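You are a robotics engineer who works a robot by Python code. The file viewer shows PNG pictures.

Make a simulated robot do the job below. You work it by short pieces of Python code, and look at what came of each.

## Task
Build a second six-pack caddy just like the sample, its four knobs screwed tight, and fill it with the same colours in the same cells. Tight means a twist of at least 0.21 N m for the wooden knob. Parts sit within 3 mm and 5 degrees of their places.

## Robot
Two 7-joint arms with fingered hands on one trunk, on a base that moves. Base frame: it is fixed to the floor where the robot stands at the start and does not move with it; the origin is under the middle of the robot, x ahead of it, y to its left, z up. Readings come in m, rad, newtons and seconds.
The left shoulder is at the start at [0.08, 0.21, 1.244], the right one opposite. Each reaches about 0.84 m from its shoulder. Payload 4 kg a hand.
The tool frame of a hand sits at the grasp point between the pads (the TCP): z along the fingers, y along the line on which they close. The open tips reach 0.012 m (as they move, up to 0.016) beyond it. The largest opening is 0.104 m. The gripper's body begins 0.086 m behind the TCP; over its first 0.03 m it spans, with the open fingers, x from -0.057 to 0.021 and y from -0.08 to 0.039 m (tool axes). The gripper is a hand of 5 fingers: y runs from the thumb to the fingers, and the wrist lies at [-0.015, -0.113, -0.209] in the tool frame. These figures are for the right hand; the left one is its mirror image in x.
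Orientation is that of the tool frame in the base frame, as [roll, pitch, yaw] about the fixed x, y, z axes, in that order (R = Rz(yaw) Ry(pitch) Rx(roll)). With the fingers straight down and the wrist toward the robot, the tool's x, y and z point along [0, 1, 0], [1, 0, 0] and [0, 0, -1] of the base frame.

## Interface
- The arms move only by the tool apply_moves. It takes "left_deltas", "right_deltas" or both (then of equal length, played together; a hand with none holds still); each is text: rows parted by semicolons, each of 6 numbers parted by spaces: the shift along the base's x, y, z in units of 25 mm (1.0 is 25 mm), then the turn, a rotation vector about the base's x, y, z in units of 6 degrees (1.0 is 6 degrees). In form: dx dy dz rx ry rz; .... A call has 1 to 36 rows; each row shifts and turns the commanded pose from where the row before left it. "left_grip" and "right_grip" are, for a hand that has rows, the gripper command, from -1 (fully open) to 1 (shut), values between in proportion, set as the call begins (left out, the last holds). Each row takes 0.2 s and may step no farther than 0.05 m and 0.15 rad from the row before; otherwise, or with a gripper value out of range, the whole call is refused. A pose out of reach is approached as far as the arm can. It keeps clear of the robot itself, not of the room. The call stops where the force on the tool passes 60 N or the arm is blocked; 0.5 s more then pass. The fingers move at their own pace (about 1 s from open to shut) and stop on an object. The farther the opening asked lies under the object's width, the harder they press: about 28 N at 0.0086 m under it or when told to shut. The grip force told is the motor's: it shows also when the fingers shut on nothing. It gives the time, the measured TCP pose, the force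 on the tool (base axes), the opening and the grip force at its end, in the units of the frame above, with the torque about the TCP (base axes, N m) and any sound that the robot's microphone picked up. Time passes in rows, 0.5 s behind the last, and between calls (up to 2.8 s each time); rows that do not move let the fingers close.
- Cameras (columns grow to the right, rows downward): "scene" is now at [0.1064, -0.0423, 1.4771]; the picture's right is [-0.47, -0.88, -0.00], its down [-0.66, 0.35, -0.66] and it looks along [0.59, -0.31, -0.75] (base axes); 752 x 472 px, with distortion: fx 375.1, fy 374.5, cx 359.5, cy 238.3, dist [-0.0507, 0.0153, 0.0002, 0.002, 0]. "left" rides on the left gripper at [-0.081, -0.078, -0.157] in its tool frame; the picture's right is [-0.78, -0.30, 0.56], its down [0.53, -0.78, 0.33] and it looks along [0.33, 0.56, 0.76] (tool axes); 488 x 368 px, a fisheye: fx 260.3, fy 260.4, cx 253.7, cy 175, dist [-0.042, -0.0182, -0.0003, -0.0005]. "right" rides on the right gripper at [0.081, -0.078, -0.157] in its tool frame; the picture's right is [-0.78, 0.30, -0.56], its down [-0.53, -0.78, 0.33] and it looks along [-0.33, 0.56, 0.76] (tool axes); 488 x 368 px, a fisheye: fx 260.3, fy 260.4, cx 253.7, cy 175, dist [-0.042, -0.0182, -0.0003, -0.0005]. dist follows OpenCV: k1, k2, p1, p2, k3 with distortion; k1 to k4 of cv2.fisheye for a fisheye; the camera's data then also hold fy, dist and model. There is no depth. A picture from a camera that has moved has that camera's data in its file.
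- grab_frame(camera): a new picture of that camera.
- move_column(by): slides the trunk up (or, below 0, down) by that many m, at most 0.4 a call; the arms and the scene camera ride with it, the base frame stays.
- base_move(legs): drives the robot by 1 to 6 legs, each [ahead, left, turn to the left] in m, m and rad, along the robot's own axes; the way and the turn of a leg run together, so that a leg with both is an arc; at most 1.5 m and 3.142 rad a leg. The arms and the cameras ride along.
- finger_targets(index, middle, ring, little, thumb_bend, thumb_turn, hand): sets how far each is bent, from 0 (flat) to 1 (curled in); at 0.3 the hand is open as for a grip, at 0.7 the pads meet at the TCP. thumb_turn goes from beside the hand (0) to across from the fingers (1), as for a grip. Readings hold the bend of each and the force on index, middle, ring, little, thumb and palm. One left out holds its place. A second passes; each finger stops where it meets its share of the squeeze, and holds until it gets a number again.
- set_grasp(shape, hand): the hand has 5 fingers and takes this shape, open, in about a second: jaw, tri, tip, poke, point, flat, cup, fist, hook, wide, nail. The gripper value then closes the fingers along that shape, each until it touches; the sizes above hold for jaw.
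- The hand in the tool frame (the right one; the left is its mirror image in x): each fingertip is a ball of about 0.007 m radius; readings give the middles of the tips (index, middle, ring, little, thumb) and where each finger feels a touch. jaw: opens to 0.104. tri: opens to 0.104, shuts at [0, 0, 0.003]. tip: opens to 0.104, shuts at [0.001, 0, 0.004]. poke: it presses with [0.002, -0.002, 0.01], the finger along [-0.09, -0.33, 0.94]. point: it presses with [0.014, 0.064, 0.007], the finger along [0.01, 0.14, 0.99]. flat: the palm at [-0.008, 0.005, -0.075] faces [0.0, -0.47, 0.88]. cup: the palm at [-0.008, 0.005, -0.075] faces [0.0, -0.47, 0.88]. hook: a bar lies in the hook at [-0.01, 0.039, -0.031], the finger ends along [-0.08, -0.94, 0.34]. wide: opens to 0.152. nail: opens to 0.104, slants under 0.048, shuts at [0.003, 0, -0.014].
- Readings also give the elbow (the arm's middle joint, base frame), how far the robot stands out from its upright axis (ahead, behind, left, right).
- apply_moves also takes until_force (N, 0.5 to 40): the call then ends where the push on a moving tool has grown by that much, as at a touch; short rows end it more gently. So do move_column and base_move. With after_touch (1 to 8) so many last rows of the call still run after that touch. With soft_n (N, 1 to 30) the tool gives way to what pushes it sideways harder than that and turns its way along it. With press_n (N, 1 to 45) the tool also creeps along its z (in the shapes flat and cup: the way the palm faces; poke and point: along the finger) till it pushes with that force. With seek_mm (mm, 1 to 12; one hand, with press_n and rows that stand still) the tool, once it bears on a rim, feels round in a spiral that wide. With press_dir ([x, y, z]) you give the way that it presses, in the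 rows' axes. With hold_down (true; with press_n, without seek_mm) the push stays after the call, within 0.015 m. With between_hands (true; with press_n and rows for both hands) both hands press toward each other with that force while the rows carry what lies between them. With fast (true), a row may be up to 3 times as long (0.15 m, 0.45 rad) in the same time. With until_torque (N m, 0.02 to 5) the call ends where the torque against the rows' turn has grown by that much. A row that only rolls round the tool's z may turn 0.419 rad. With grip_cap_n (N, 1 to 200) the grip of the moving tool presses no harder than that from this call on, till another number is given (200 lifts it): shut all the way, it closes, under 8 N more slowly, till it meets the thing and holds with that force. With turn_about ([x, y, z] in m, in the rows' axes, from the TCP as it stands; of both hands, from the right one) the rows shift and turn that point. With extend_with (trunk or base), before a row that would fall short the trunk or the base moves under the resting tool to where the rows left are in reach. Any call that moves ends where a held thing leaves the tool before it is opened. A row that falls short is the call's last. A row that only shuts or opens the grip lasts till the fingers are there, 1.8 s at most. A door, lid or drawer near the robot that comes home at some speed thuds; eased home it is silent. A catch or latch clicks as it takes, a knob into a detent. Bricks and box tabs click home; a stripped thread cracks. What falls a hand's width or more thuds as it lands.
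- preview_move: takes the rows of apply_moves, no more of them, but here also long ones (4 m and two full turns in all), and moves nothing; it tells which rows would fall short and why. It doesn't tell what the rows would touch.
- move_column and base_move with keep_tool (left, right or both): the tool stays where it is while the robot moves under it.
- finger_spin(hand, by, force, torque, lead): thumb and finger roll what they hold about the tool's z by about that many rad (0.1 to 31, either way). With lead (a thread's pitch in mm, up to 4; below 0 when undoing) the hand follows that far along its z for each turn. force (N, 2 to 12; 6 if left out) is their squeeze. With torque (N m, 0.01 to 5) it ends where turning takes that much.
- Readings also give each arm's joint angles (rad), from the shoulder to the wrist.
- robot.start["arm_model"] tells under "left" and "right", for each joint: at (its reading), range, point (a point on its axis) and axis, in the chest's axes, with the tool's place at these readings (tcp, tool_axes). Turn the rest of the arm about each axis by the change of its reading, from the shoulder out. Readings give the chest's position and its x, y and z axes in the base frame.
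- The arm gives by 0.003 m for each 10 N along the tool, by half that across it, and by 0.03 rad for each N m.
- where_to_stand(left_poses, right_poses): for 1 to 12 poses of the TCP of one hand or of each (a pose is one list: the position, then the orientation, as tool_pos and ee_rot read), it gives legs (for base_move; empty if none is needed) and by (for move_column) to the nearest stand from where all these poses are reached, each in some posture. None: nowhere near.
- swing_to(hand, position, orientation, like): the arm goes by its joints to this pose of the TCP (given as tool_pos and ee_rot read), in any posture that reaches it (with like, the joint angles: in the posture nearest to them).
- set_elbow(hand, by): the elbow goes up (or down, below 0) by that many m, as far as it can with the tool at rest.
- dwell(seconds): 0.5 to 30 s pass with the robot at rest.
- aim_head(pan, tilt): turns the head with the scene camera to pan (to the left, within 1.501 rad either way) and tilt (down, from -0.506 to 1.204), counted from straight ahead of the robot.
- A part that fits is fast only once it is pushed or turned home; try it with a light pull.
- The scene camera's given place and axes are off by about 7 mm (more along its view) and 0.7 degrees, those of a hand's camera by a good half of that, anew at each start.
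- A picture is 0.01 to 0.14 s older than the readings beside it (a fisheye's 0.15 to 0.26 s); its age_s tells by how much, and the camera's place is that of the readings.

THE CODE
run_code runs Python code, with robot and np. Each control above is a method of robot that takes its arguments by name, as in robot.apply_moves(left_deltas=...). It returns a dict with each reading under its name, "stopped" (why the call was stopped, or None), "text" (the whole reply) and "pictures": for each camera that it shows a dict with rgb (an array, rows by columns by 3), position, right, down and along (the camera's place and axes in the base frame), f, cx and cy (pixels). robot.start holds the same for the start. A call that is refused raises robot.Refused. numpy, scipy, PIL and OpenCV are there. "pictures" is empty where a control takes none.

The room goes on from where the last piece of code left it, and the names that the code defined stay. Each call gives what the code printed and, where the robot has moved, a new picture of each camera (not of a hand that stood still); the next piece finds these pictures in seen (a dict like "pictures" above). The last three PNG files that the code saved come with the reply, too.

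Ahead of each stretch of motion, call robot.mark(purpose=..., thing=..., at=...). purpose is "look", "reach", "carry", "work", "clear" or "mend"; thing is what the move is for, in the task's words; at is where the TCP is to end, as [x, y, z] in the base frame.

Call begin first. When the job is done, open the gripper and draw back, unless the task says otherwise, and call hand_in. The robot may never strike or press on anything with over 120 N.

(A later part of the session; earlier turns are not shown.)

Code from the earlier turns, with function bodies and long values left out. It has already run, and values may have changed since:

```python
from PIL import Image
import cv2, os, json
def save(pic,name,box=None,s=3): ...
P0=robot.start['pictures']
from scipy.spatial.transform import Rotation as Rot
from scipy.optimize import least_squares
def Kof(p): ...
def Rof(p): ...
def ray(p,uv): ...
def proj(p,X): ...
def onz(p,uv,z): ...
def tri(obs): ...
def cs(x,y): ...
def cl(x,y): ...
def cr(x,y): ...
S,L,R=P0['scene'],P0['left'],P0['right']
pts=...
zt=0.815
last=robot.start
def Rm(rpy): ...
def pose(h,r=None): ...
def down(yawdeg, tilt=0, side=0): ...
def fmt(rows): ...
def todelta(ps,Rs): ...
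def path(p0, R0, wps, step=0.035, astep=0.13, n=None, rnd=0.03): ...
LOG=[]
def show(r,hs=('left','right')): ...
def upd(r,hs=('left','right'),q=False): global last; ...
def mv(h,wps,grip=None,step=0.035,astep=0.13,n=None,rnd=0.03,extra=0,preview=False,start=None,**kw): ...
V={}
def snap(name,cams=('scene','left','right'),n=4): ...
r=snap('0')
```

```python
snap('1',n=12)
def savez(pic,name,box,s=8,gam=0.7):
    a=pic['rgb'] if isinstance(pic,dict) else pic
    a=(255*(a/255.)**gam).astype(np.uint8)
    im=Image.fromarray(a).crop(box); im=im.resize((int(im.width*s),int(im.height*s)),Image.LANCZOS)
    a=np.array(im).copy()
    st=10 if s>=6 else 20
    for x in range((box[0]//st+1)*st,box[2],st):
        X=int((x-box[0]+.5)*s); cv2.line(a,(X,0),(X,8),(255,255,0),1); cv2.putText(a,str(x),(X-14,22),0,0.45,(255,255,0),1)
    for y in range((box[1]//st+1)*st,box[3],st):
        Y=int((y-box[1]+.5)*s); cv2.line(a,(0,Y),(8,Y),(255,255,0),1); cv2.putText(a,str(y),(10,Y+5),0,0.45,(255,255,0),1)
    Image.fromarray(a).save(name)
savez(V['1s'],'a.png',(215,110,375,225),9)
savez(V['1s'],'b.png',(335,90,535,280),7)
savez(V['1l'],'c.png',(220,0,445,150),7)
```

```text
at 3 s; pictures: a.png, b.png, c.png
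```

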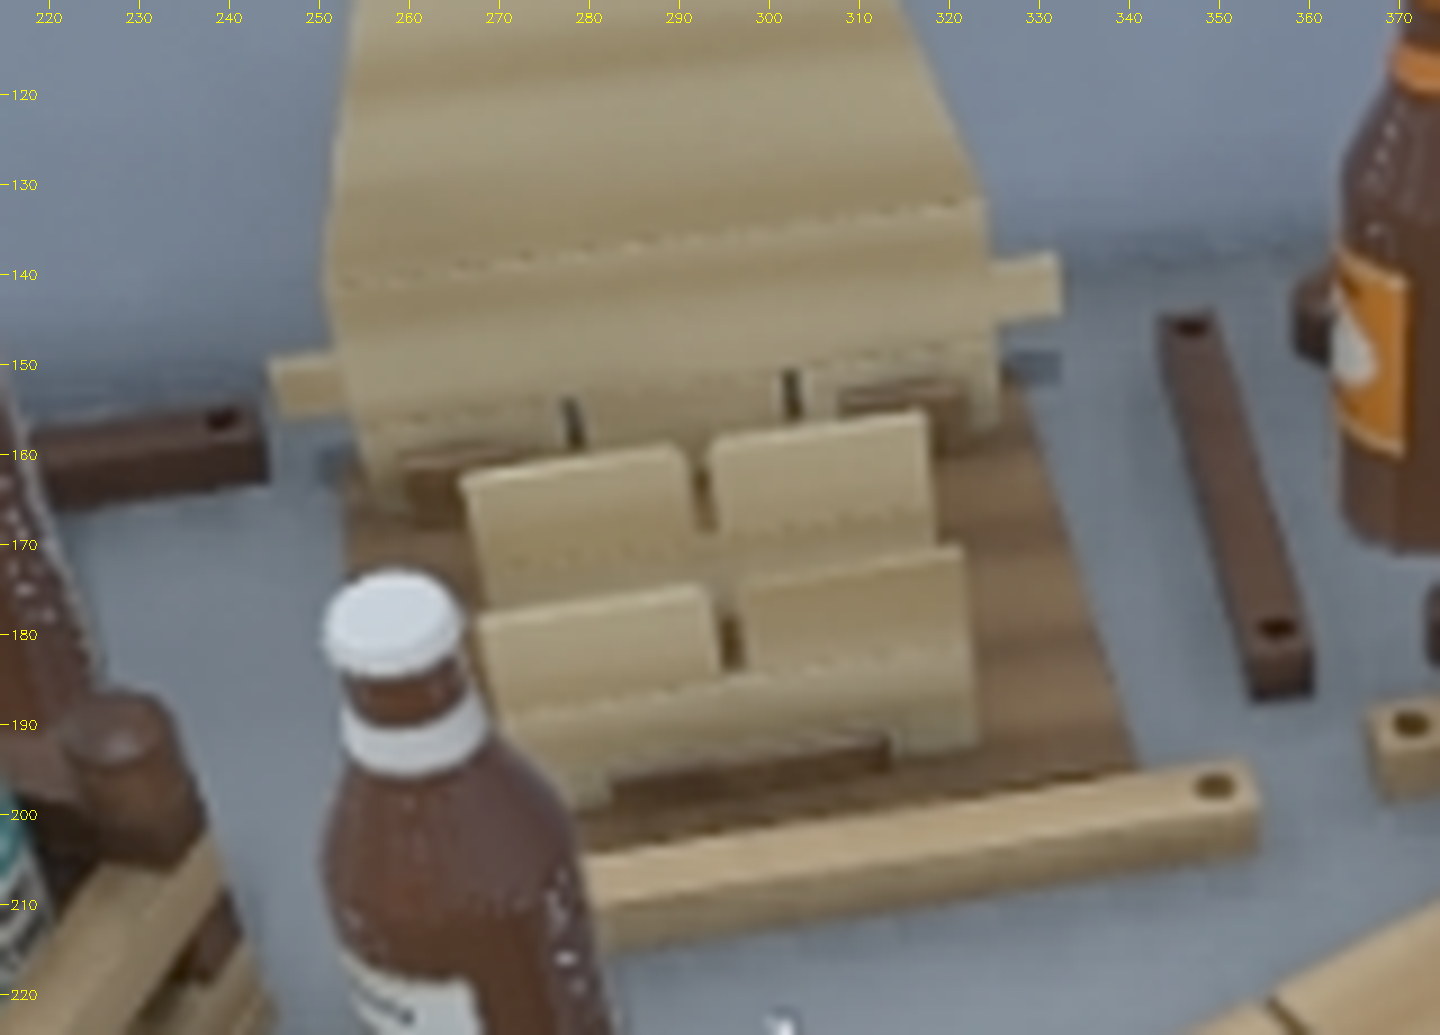

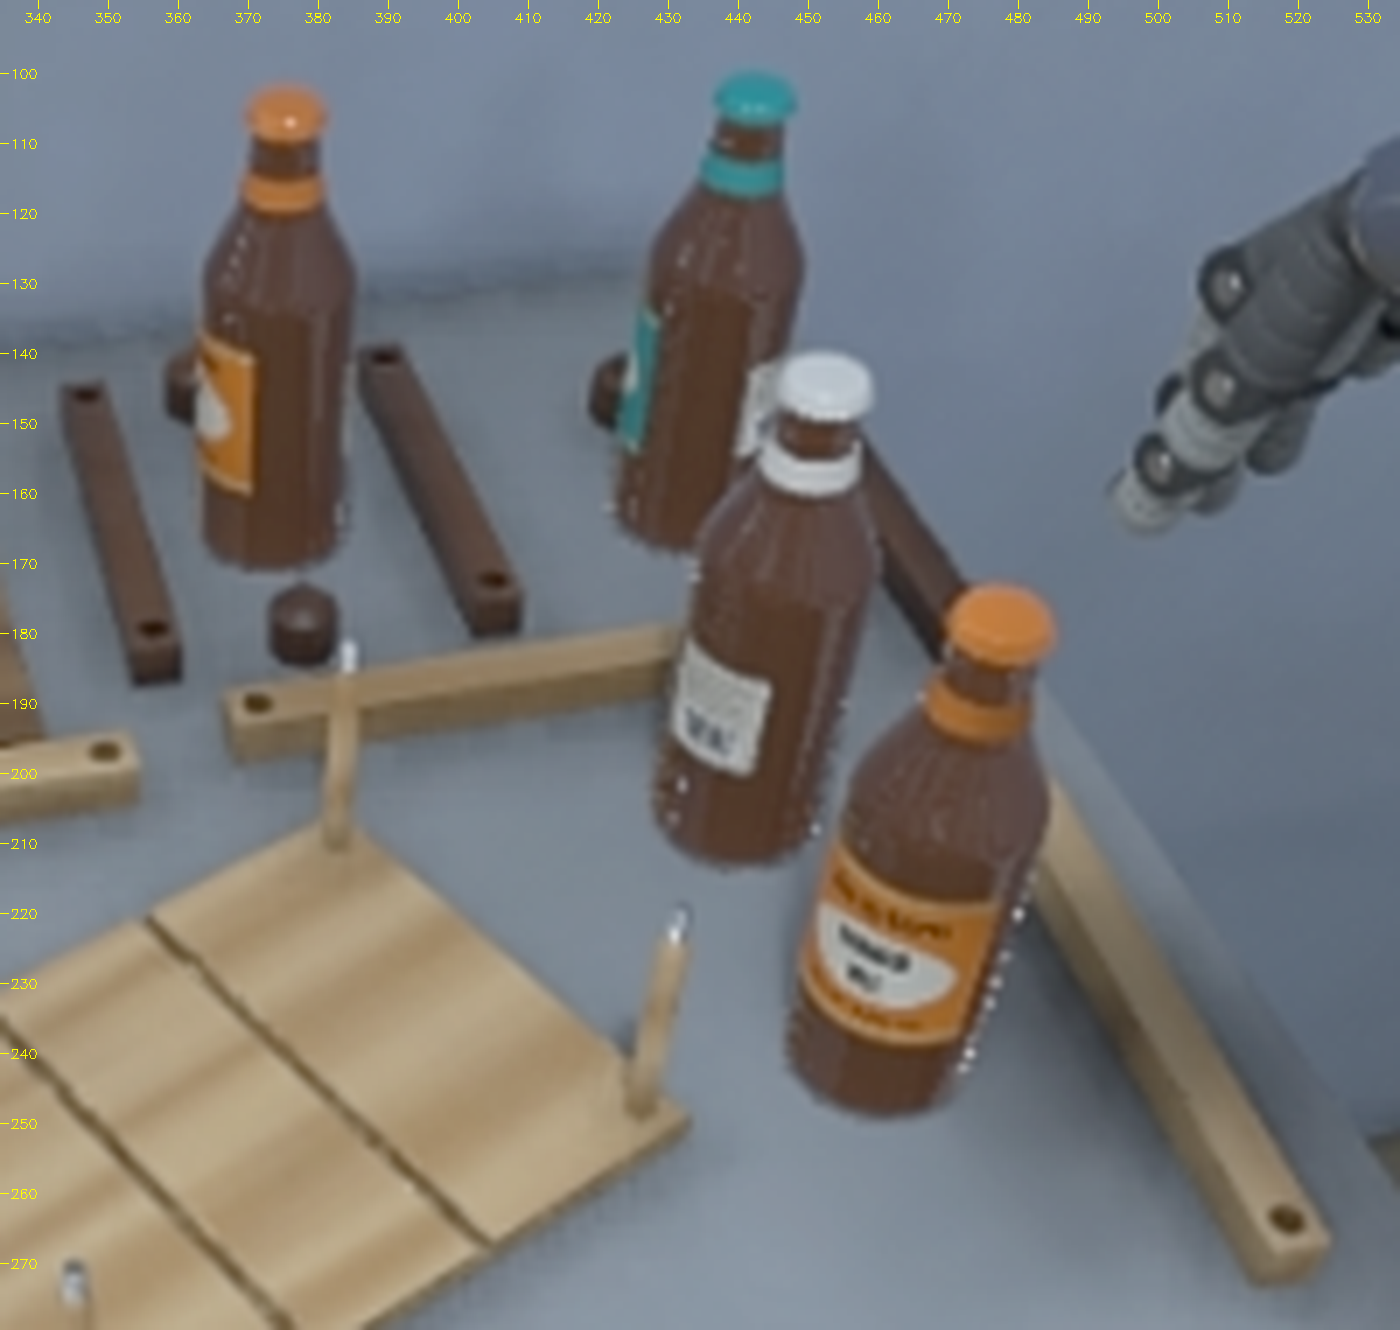

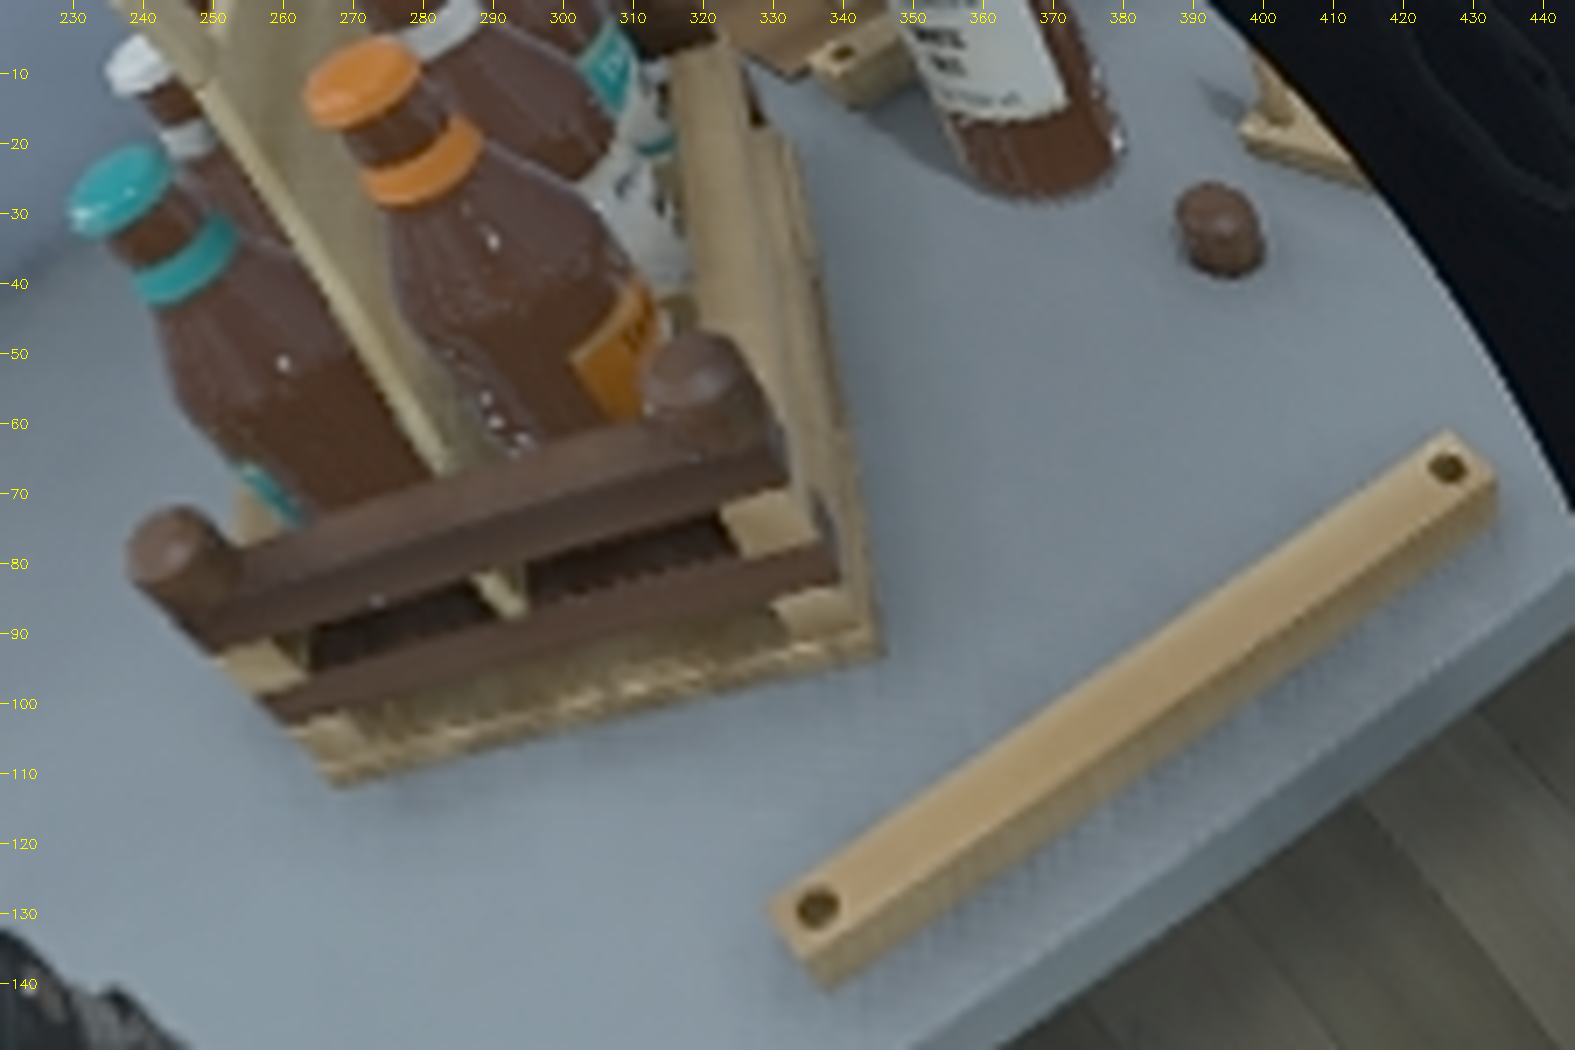

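```python
S=V['1s']
TH=np.radians(-14.7); RT=Rot.from_euler('z',TH)
def T(X): return RT.inv().apply(X)
def B(U): return RT.apply(U)
items={'LR2r':((349.4,196.8),.835),'LR3l':((371.4,190),.835),'LR4f':((518.4,263.7),.835),'DR2f':((356.4,179.3),.835),'DR2b':((346.8,145.8),.835),'DR3f':((405,172.3),.835),'DR3b':((389.5,140.4),.835),'DR1r':((239.1,156.2),.835),
'k2':((377.8,176.5),.835),'k3':((363,143.5),.835),'k4':((423.5,143.5),.835),'k1':((280.8,263),.835),'bO1':((375.5,105),1.005),'bT1':((442.3,102.5),1.005),'bW1':((452.5,143.5),1.005),'bO2':((477.5,177),1.005),'bW2':((258.2,177.5),1.005),'bT2':((193.2,126.5),1.005),
'LR1r':((273.5,314.8),.835),'standFR':((341.5,195),.82),'div1R':((323,192.5),.82),'handleR':((325.5,157),.82),'handleL':((256,166),.82)}
for k,(uv,z) in items.items(): print(k,onz(S,uv,z),T(onz(S,uv,z)))
for u in (0.95,1.0,1.05,1.1,1.15,1.2,1.3):
    X=B([u,-0.2,0.84]); r=robot.where_to_stand(right_poses=[[*X,3.1416,0,1.571+TH]]); print(u,r['text'].replace('\n',' '))
savez(V['0l'],'a.png',(300,240,488,368),6,0.5)
savez(V['0r'],'b.png',(0,180,320,368),4,0.5)
```

```text
LR2r [ 0.7448 -0.3537  0.835 ] [ 0.8102 -0.1531  0.835 ]
LR3l [ 0.7412 -0.4157  0.835 ] [ 0.8224 -0.214   0.835 ]
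LR4f [ 0.3806 -0.5788  0.835 ] [ 0.515  -0.4633  0.835 ]
DR2f [ 0.7976 -0.4017  0.835 ] [ 0.8735 -0.1861  0.835 ]
DR2b [ 0.947  -0.4486  0.835 ] [ 1.0298 -0.1936  0.835 ]
DR3f [ 0.7616 -0.5319  0.835 ] [ 0.8717 -0.3212  0.835 ]
DR3b [ 0.9115 -0.5737  0.835 ] [ 1.0273 -0.3236  0.835 ]
DR1r [ 1.0497 -0.1538  0.835 ] [1.0544 0.1176 0.835 ]
k2 [ 0.7809 -0.4578  0.835 ] [ 0.8715 -0.2446  0.835 ]
k3 [ 0.9348 -0.4961  0.835 ] [ 1.0301 -0.2427  0.835 ]
k4 [ 0.8505 -0.6543  0.835 ] [ 0.9887 -0.4171  0.835 ]
k1 [ 0.6258 -0.1256  0.835 ] [0.6372 0.0373 0.835 ]
bO1 [ 0.8468 -0.4822  1.005 ] [ 0.9414 -0.2515  1.005 ]
bT1 [ 0.7794 -0.6364  1.005 ] [ 0.9154 -0.4178  1.005 ]
bW1 [ 0.6239 -0.548   1.005 ] [ 0.7426 -0.3718  1.005 ]
bO2 [ 0.5085 -0.5208  1.005 ] [ 0.624  -0.3747  1.005 ]
bW2 [ 0.712  -0.1379  1.005 ] [0.7237 0.0473 1.005 ]
bT2 [ 0.9673 -0.0608  1.005 ] [0.951  0.1866 1.005 ]
LR1r [ 0.5119 -0.0682  0.835 ] [0.5124 0.0639 0.835 ]
standFR [ 0.7757 -0.346   0.82  ] [ 0.8381 -0.1379  0.82  ]
div1R [ 0.8075 -0.3075  0.82  ] [ 0.8591 -0.0925  0.82  ]
handleR [ 0.946  -0.3782  0.82  ] [ 1.011  -0.1258  0.82  ]
handleL [ 1.0022 -0.1862  0.82  ] [1.0167 0.0742 0.82  ]
0.95 legs: [[0.225, -0.075, 0.0]] by: -0.1
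1.0 legs: [[0.3, -0.15, 0.0]] by: 0.0
1.05 legs: [[0.375, -0.075, 0.0]] by: 0.0
1.1 legs: [[0.375, -0.15, 0.0]] by: -0.1
1.15 legs: [[0.45, -0.15, 0.0]] by: 0.0
1.2 legs: [[0.45, -0.225, 0.0]] by: -0.1
1.3 legs: [[0.525, -0.675, 0.0], [0.0, 0.0, 1.047]] by: 0.0
at 3 s; pictures: scene, a.png, b.png
```

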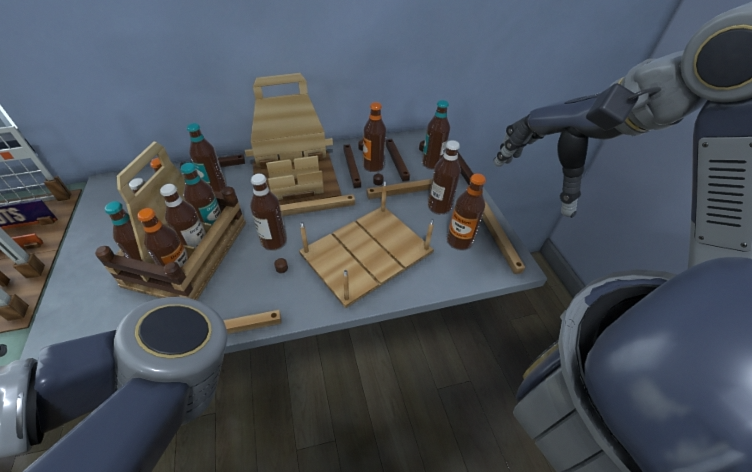

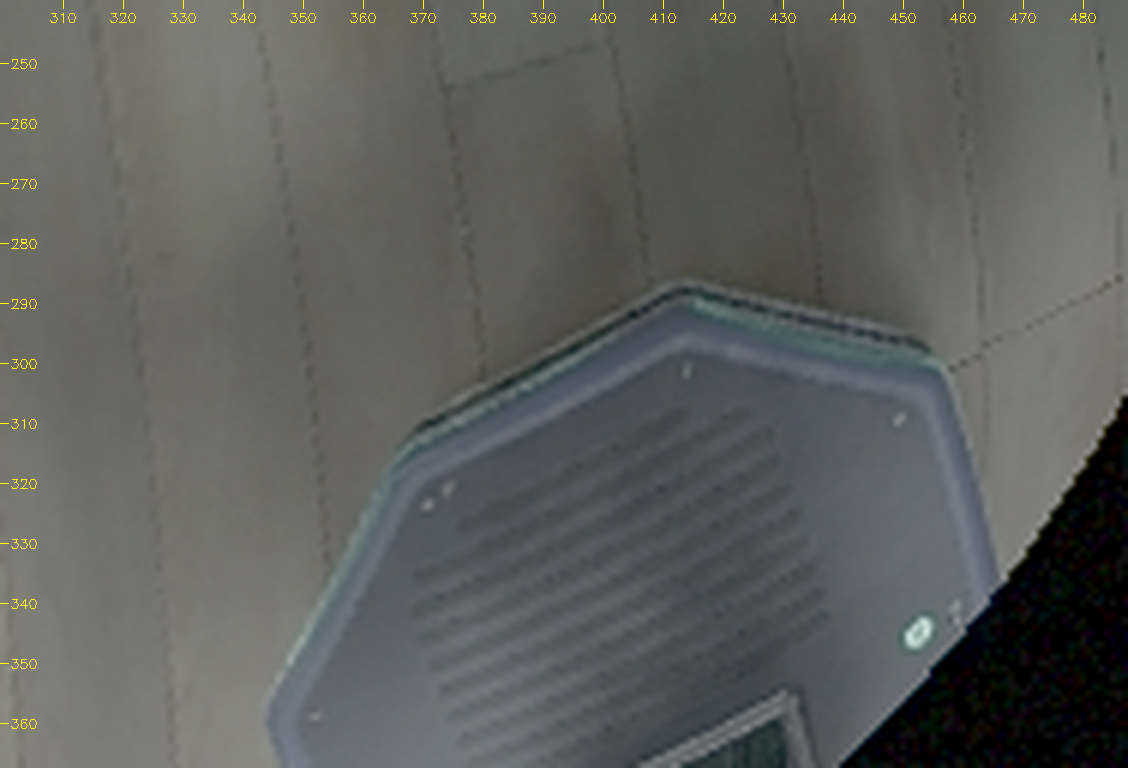

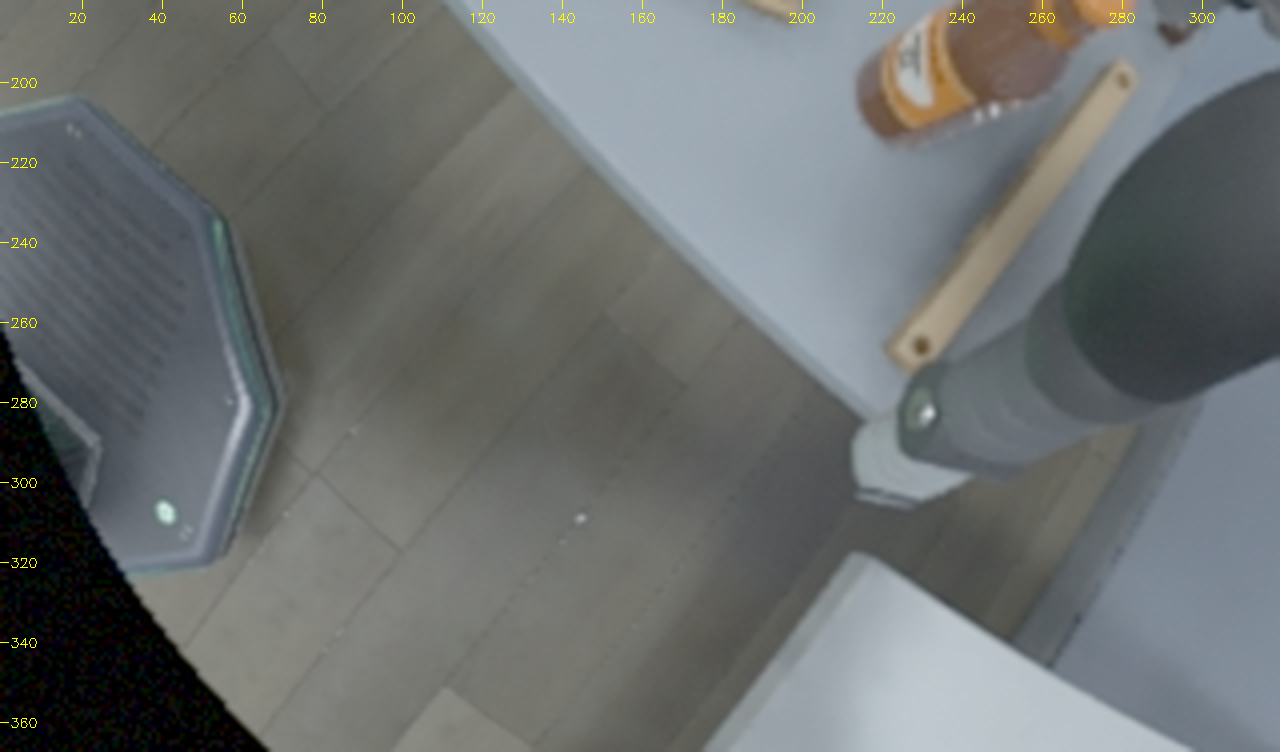

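```python
L,R=V['0l'],V['0r']
for a,b in [((413,287),(56,232)),((368,312),(20,203)),((456,298),(71,278)),((431,355),(24,290)),((452.5,345),(41,307))]: print(tri([(L,a),(R,b)]))
for z in (0.5,0.7,0.8,0.9): print(z,onz(R,[(213,318),(176,367),(290,367)],z).round(2).tolist())
print('wall',onz(R,[(262,345),(298,283)],0.09), T(onz(R,[(262,345),(298,283)],0.09)))
AM=robot.start['arm_model']
class Arm:
    def __init__(s,h):
        m=AM[h]; s.at=np.array(m['at']); s.rng=np.array(m['range']); s.pt=np.array(m['point']); s.ax=np.array(m['axis']); s.ax/=np.linalg.norm(s.ax,axis=1,keepdims=True)
        s.tcp=np.array(m['tcp']); M=np.array(m['tool_axes']).T; u,_,vt=np.linalg.svd(M); s.R=u@vt
    def fk(s,q):
        Rr=np.eye(3);t=np.zeros(3);P=[];A=[]
        for i in range(7):
            P.append(Rr@s.pt[i]+t);A.append(Rr@s.ax[i])
            Ri=cv2.Rodrigues(s.ax[i]*(q[i]-s.at[i]))[0]
            t=Rr@(s.pt[i]-Ri@s.pt[i])+t; Rr=Rr@Ri
        return Rr@s.tcp+t,Rr@s.R,np.array(P),np.array(A)
    def ik(s,p,Rt,q0,w=0.02):
        def f(q):
            a,b,P,A=s.fk(q); return np.r_[(a-p)*10,cv2.Rodrigues(b@Rt.T)[0].ravel()*2,w*(q-q0)]
        r=least_squares(f,np.clip(q0,s.rng[:,0]+1e-3,s.rng[:,1]-1e-3),bounds=(s.rng[:,0],s.rng[:,1]),max_nfev=60)
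        return r.x,np.linalg.norm(r.fun[:3])/10,np.linalg.norm(r.fun[3:6])/2
ARM={h:Arm(h) for h in('left','right')}
def chest(r=None):
    r=r or last; M=np.array(r['chest axes']).T; u,_,vt=np.linalg.svd(M); return np.array(r['chest position']),u@vt
for h in ARM:
    c,Rc=chest(); a,b,P,A=ARM[h].fk(np.array(last[h+'_joint angles'])); print(h,Rc@a+c,last[h+'_tool_pos'],last[h+'_joint angles'],Rc@P[3]+c,last[h+'_elbow'])
    a,b,P,A=ARM[h].fk(np.zeros(7)); print(a,b,P,A,sep='\n')
print(last['text'])
```

```text
(array([ 0.2657, -0.1129,  0.2357]), [[0.0, -0.5], [-0.3, 0.2]])
(array([0.2634, 0.0664, 0.323 ]), [[-0.1, 1.5], [1.0, -0.7]])
(array([ 0.1357, -0.2522,  0.2782]), [[0.4, -2.5], [-1.7, 1.1]])
(array([-0.029 , -0.0946,  0.3178]), [[-0.1, 0.4], [0.2, -0.2]])
(array([-0.0456, -0.1835,  0.3095]), [[0.0, -0.1], [-0.1, 0.1]])
0.5 [[0.26, -0.75, 0.5], [0.04, -0.69, 0.5], [0.14, -1.17, 0.5]]
0.7 [[0.26, -0.65, 0.7], [0.09, -0.6, 0.7], [0.16, -0.97, 0.7]]
0.8 [[0.26, -0.6, 0.8], [0.12, -0.56, 0.8], [0.18, -0.87, 0.8]]
0.9 [[0.26, -0.55, 0.9], [0.14, -0.52, 0.9], [0.19, -0.77, 0.9]]
wall [[ 0.1944 -1.3038  0.09  ]
 [ 0.6449 -1.4313  0.09  ]] [[ 0.5188 -1.2118  0.09  ]
 [ 0.987  -1.2208  0.09  ]]
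left [0.4189 0.273  1.0622] [0.4201, 0.2709, 1.0615] [-0.555, 1.25, 1.251, 2.122, -0.728, -2.021, -1.438] [0.3104 0.0456 1.1434] [0.3108, 0.0471, 1.1428]
[ 0.0443  0.1958 -0.8356]
[[-0.0001  0.7998 -0.6003]
 [ 1.     -0.001  -0.0016]
 [-0.0019 -0.6003 -0.7998]]
[[ 0.0778  0.2124  0.0698]
 [ 0.0779  0.2123 -0.0002]
 [ 0.0781  0.2121 -0.0902]
 [ 0.0585  0.2118 -0.3002]
 [ 0.0787  0.2116 -0.3962]
 [ 0.0791  0.2112 -0.6002]
 [ 0.0792  0.2111 -0.6702]]
[[-0.0017  0.0018  1.    ]
 [-0.0001 -1.      0.0018]
 [-0.0018  0.0018  1.    ]
 [-0.     -1.      0.0019]
 [-0.0017  0.0019  1.    ]
 [ 0.     -1.      0.0019]
 [-0.0018  0.0019  1.    ]]
right [ 0.3286 -0.4254  1.1588] [0.3311, -0.4273, 1.1571] [-1.56, -1.162, 2.55, 1.981, 1.382, -1.958, 0.065] [ 0.0661 -0.4779  1.1099] [0.0662, -0.4775, 1.1088]
[ 0.044  -0.1942 -0.8349]
[[-0.      0.7996 -0.6005]
 [ 1.     -0.001  -0.0014]
 [-0.0017 -0.6005 -0.7996]]
[[ 0.0778 -0.2076  0.0706]
 [ 0.0779 -0.2077  0.0006]
 [ 0.0781 -0.2079 -0.0894]
 [ 0.0584 -0.2083 -0.2995]
 [ 0.0786 -0.2084 -0.3955]
 [ 0.0789 -0.2087 -0.5995]
 [ 0.079  -0.2089 -0.6694]]
[[ 0.0017 -0.0018 -1.    ]
 [ 0.0001 -1.      0.0018]
 [ 0.0017 -0.0017 -1.    ]
 [ 0.0001 -1.      0.0017]
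 [ 0.0017 -0.0017 -1.    ]
 [ 0.0001 -1.      0.0017]
 [ 0.0017 -0.0018 -1.    ]]
t: 3.3
left_tool_pos: [0.4201, 0.2709, 1.0615]
left_ee_rot: [-3.141, 0.001, 1.305]
left_ft_force: [-0.9, 0.0, 0.1]
left_torque: [-0.01, -0.01, 0.0]
left_finger_gap: 0.1039
left_grip_force: 0.0
left_shape: jaw
left_bend: [0.3, 0.3, 0.3, 0.3, 0.3, 0.97]
left_finger forces: [0.0, 0.0, 0.0, 0.1, 0.0, 0.0]
left_fingertips: [[-0.0063, 0.0581, 0.0029], [0.0106, 0.0593, 0.0041], [0.0284, 0.0606, -0.0004], [0.0428, 0.0567, -0.0188], [-0.0007, -0.0587, 0.0021]]
left_joint angles: [-0.555, 1.25, 1.251, 2.122, -0.728, -2.021, -1.438]
left_elbow: [0.3108, 0.0471, 1.1428]
right_tool_pos: [0.3311, -0.4273, 1.1571]
right_ee_rot: [-3.139, -0.004, 1.572]
right_ft_force: [1.1, 0.7, -0.5]
right_torque: [0.01, 0.03, 0.0]
right_finger_gap: 0.104
right_grip_force: 0.0
right_shape: jaw
right_bend: [0.3, 0.3, 0.3, 0.3, 0.3, 0.97]
right_finger forces: [0.0, 0.0, 0.0, 0.0, 0.0, 0.1]
right_fingertips: [[0.0058, 0.0582, 0.0041], [-0.011, 0.0591, 0.0036], [-0.0276, 0.059, -0.0005], [-0.0433, 0.0574, -0.0189], [-0.0004, -0.0581, 0.0017]]
right_joint angles: [-1.56, -1.162, 2.55, 1.981, 1.382, -1.958, 0.065]
right_elbow: [0.0662, -0.4775, 1.1088]
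left joints allow a turn about the tool's z of: [1.745, -4.189]
trunk travel left (down, up): [-0.619, 0.221]
robot x, y, heading: [0.0023, 0.0014, 0.001]
stands out: [0.499, 0.27, 0.366, 0.545]
chest position: [0.0022, -0.0015, 1.244]
chest axes: [[1.0, 0.0, -0.0019], [0.0, 1.0, 0.0011], [0.0019, -0.0011, 1.0]]
head pan, tilt: [-0.492, 0.843]
at 3 s; pictures: none, as the robot has not moved
```

```python
print(os.cpu_count())
def overlay(pic,pts,box,s,name,gam=0.7,labels=None,lines=None):
    savez(pic,name,box,s,gam); a=np.array(Image.open(name))
    f=lambda uv:(int(round((uv[0]-box[0]+.5)*s-.5)),int(round((uv[1]-box[1]+.5)*s-.5)))
    for i,X in enumerate(pts):
        c=f(proj(pic,X)); cv2.circle(a,c,3,(255,0,0),-1)
        if labels: cv2.putText(a,str(labels[i]),(c[0]+4,c[1]-4),0,0.45,(255,255,255),1)
    for X,Y in (lines or []):
        q=[f(proj(pic,np.array(X)*(1-t)+np.array(Y)*t)) for t in np.linspace(0,1,8)]
        cv2.polylines(a,[np.array(q)],False,(0,255,0),1,cv2.LINE_AA)
    Image.fromarray(a).save(name)
p,Rr=pose('right')
tips=[p+Rr.apply(t) for t in last['right_fingertips']]+[p,p+Rr.apply([0.081,-0.078,-0.157]),p+Rr.apply([-0.015,-0.113,-0.209]),p+Rr.apply([-0.015,-0.071,-0.153]),p+Rr.apply([-0.008,0.005,-0.075])]
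overlay(V['1s'],tips,(480,0,752,260),5,'a.png',labels=['i','m','r','l','t','tcp','cam','wr','fl','palm'])
p,Rr=pose('left',robot.start)
tips=[p+Rr.apply(t) for t in last['left_fingertips']]+[p,p+Rr.apply([-0.081,-0.078,-0.157]),p+Rr.apply([0.015,-0.113,-0.209])]
overlay(V['0s'],tips,(110,150,350,340),5,'b.png',labels=['i','m','r','l','t','tcp','cam','wr'])
```

```text
2
at 3 s; pictures: a.png, b.png
```

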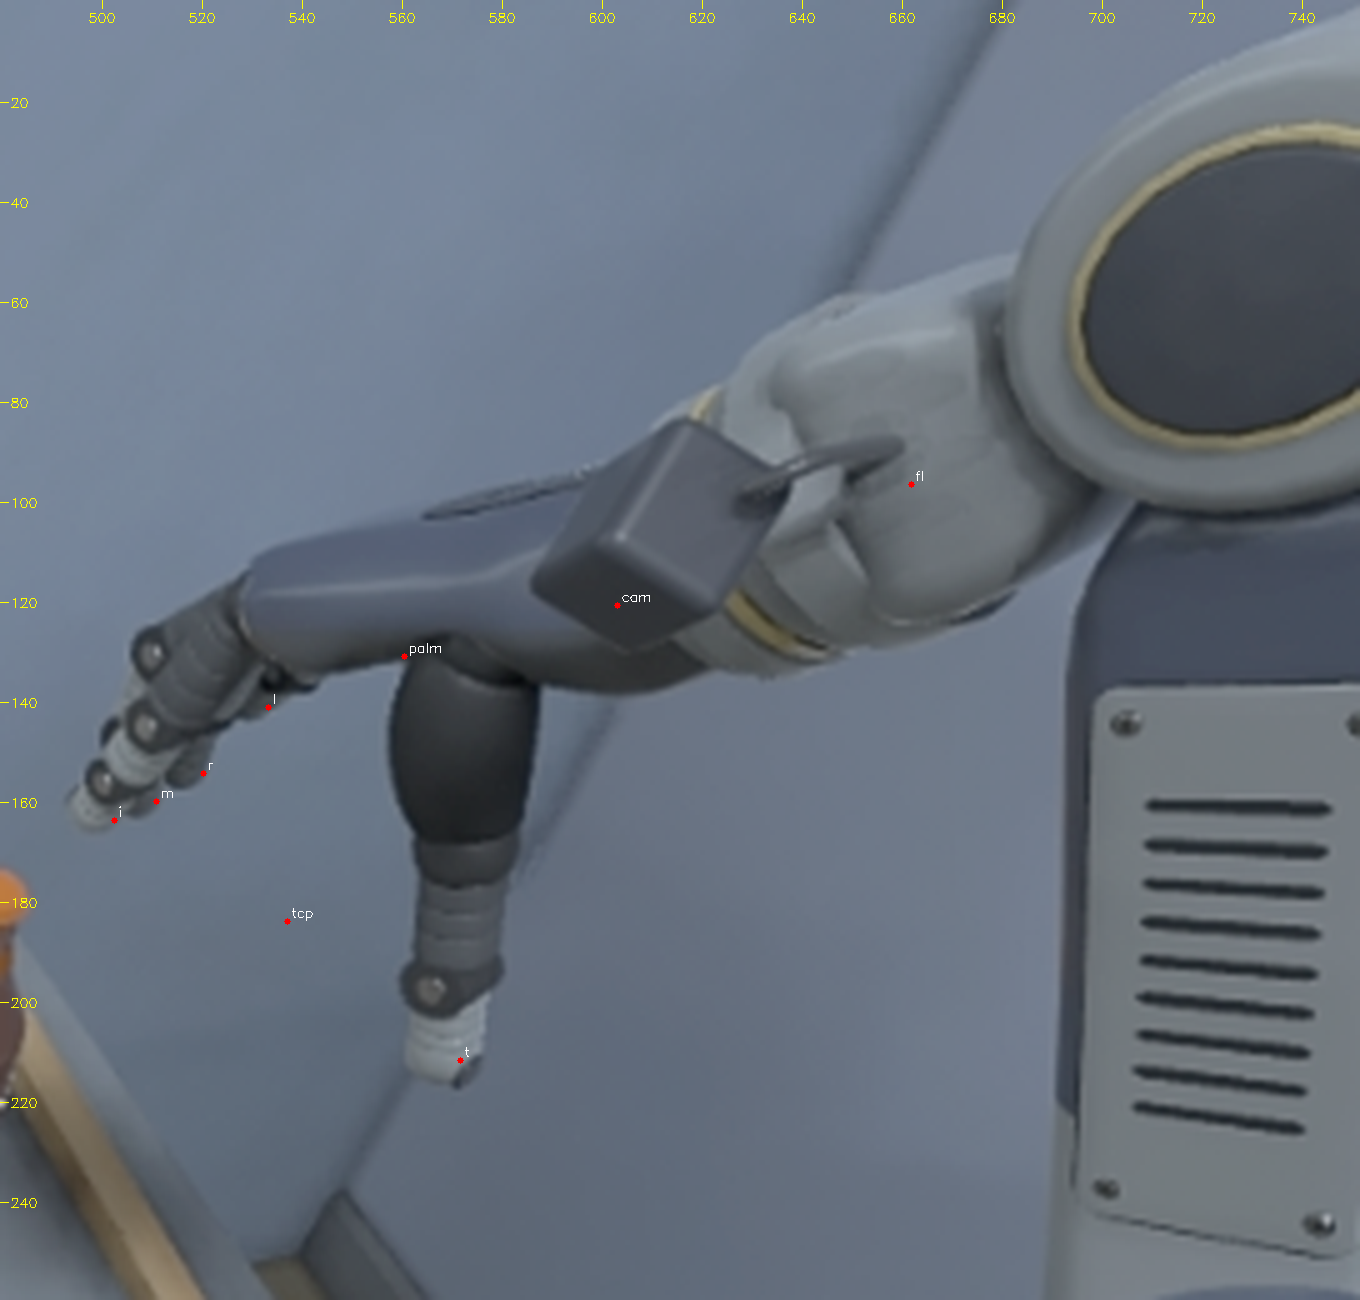

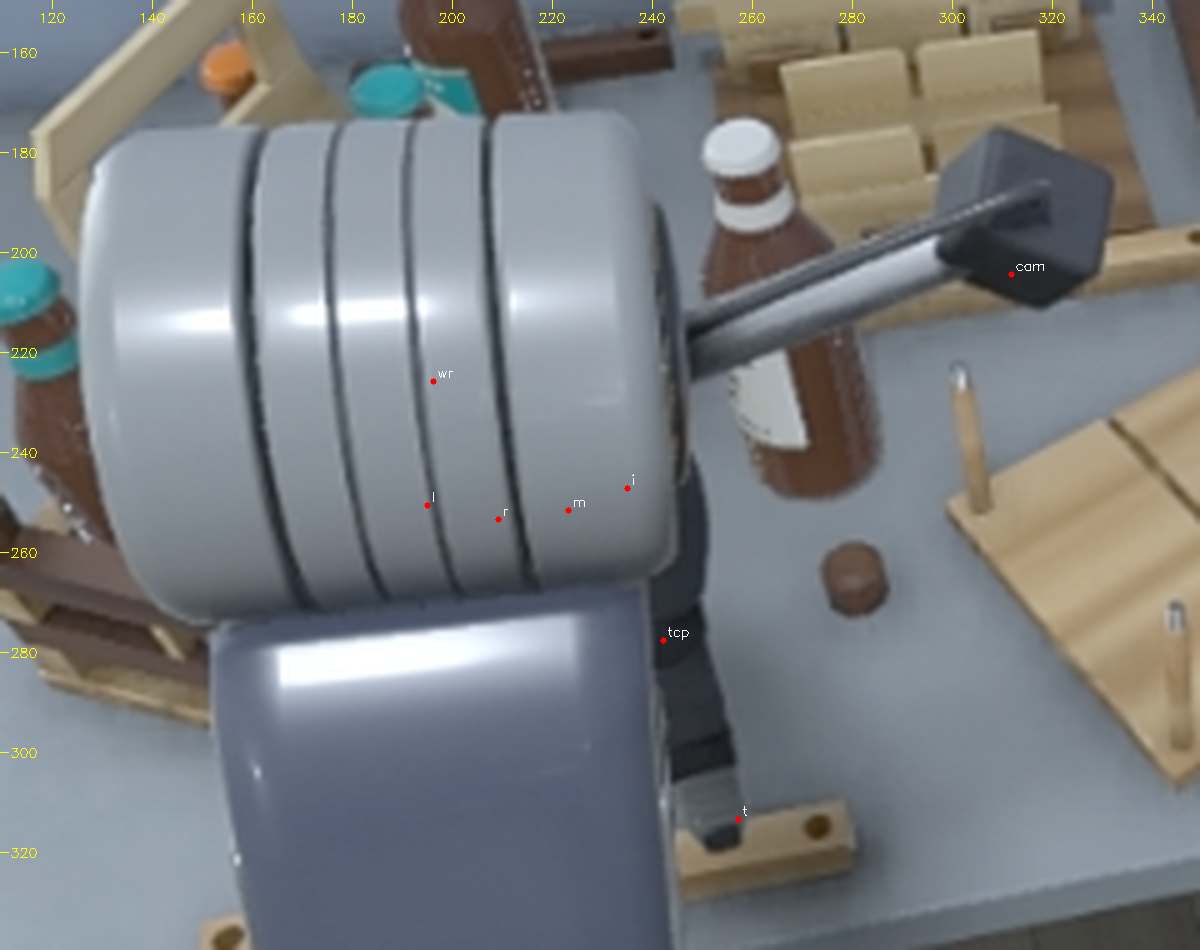

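```python
savez(V['0r'],'a.png',(20,10,230,200),7)
savez(V['0r'],'b.png',(160,0,350,280),5)
savez(V['0l'],'c.png',(260,0,488,215),6)
```

```text
at 3 s; pictures: a.png, b.png, c.png
```

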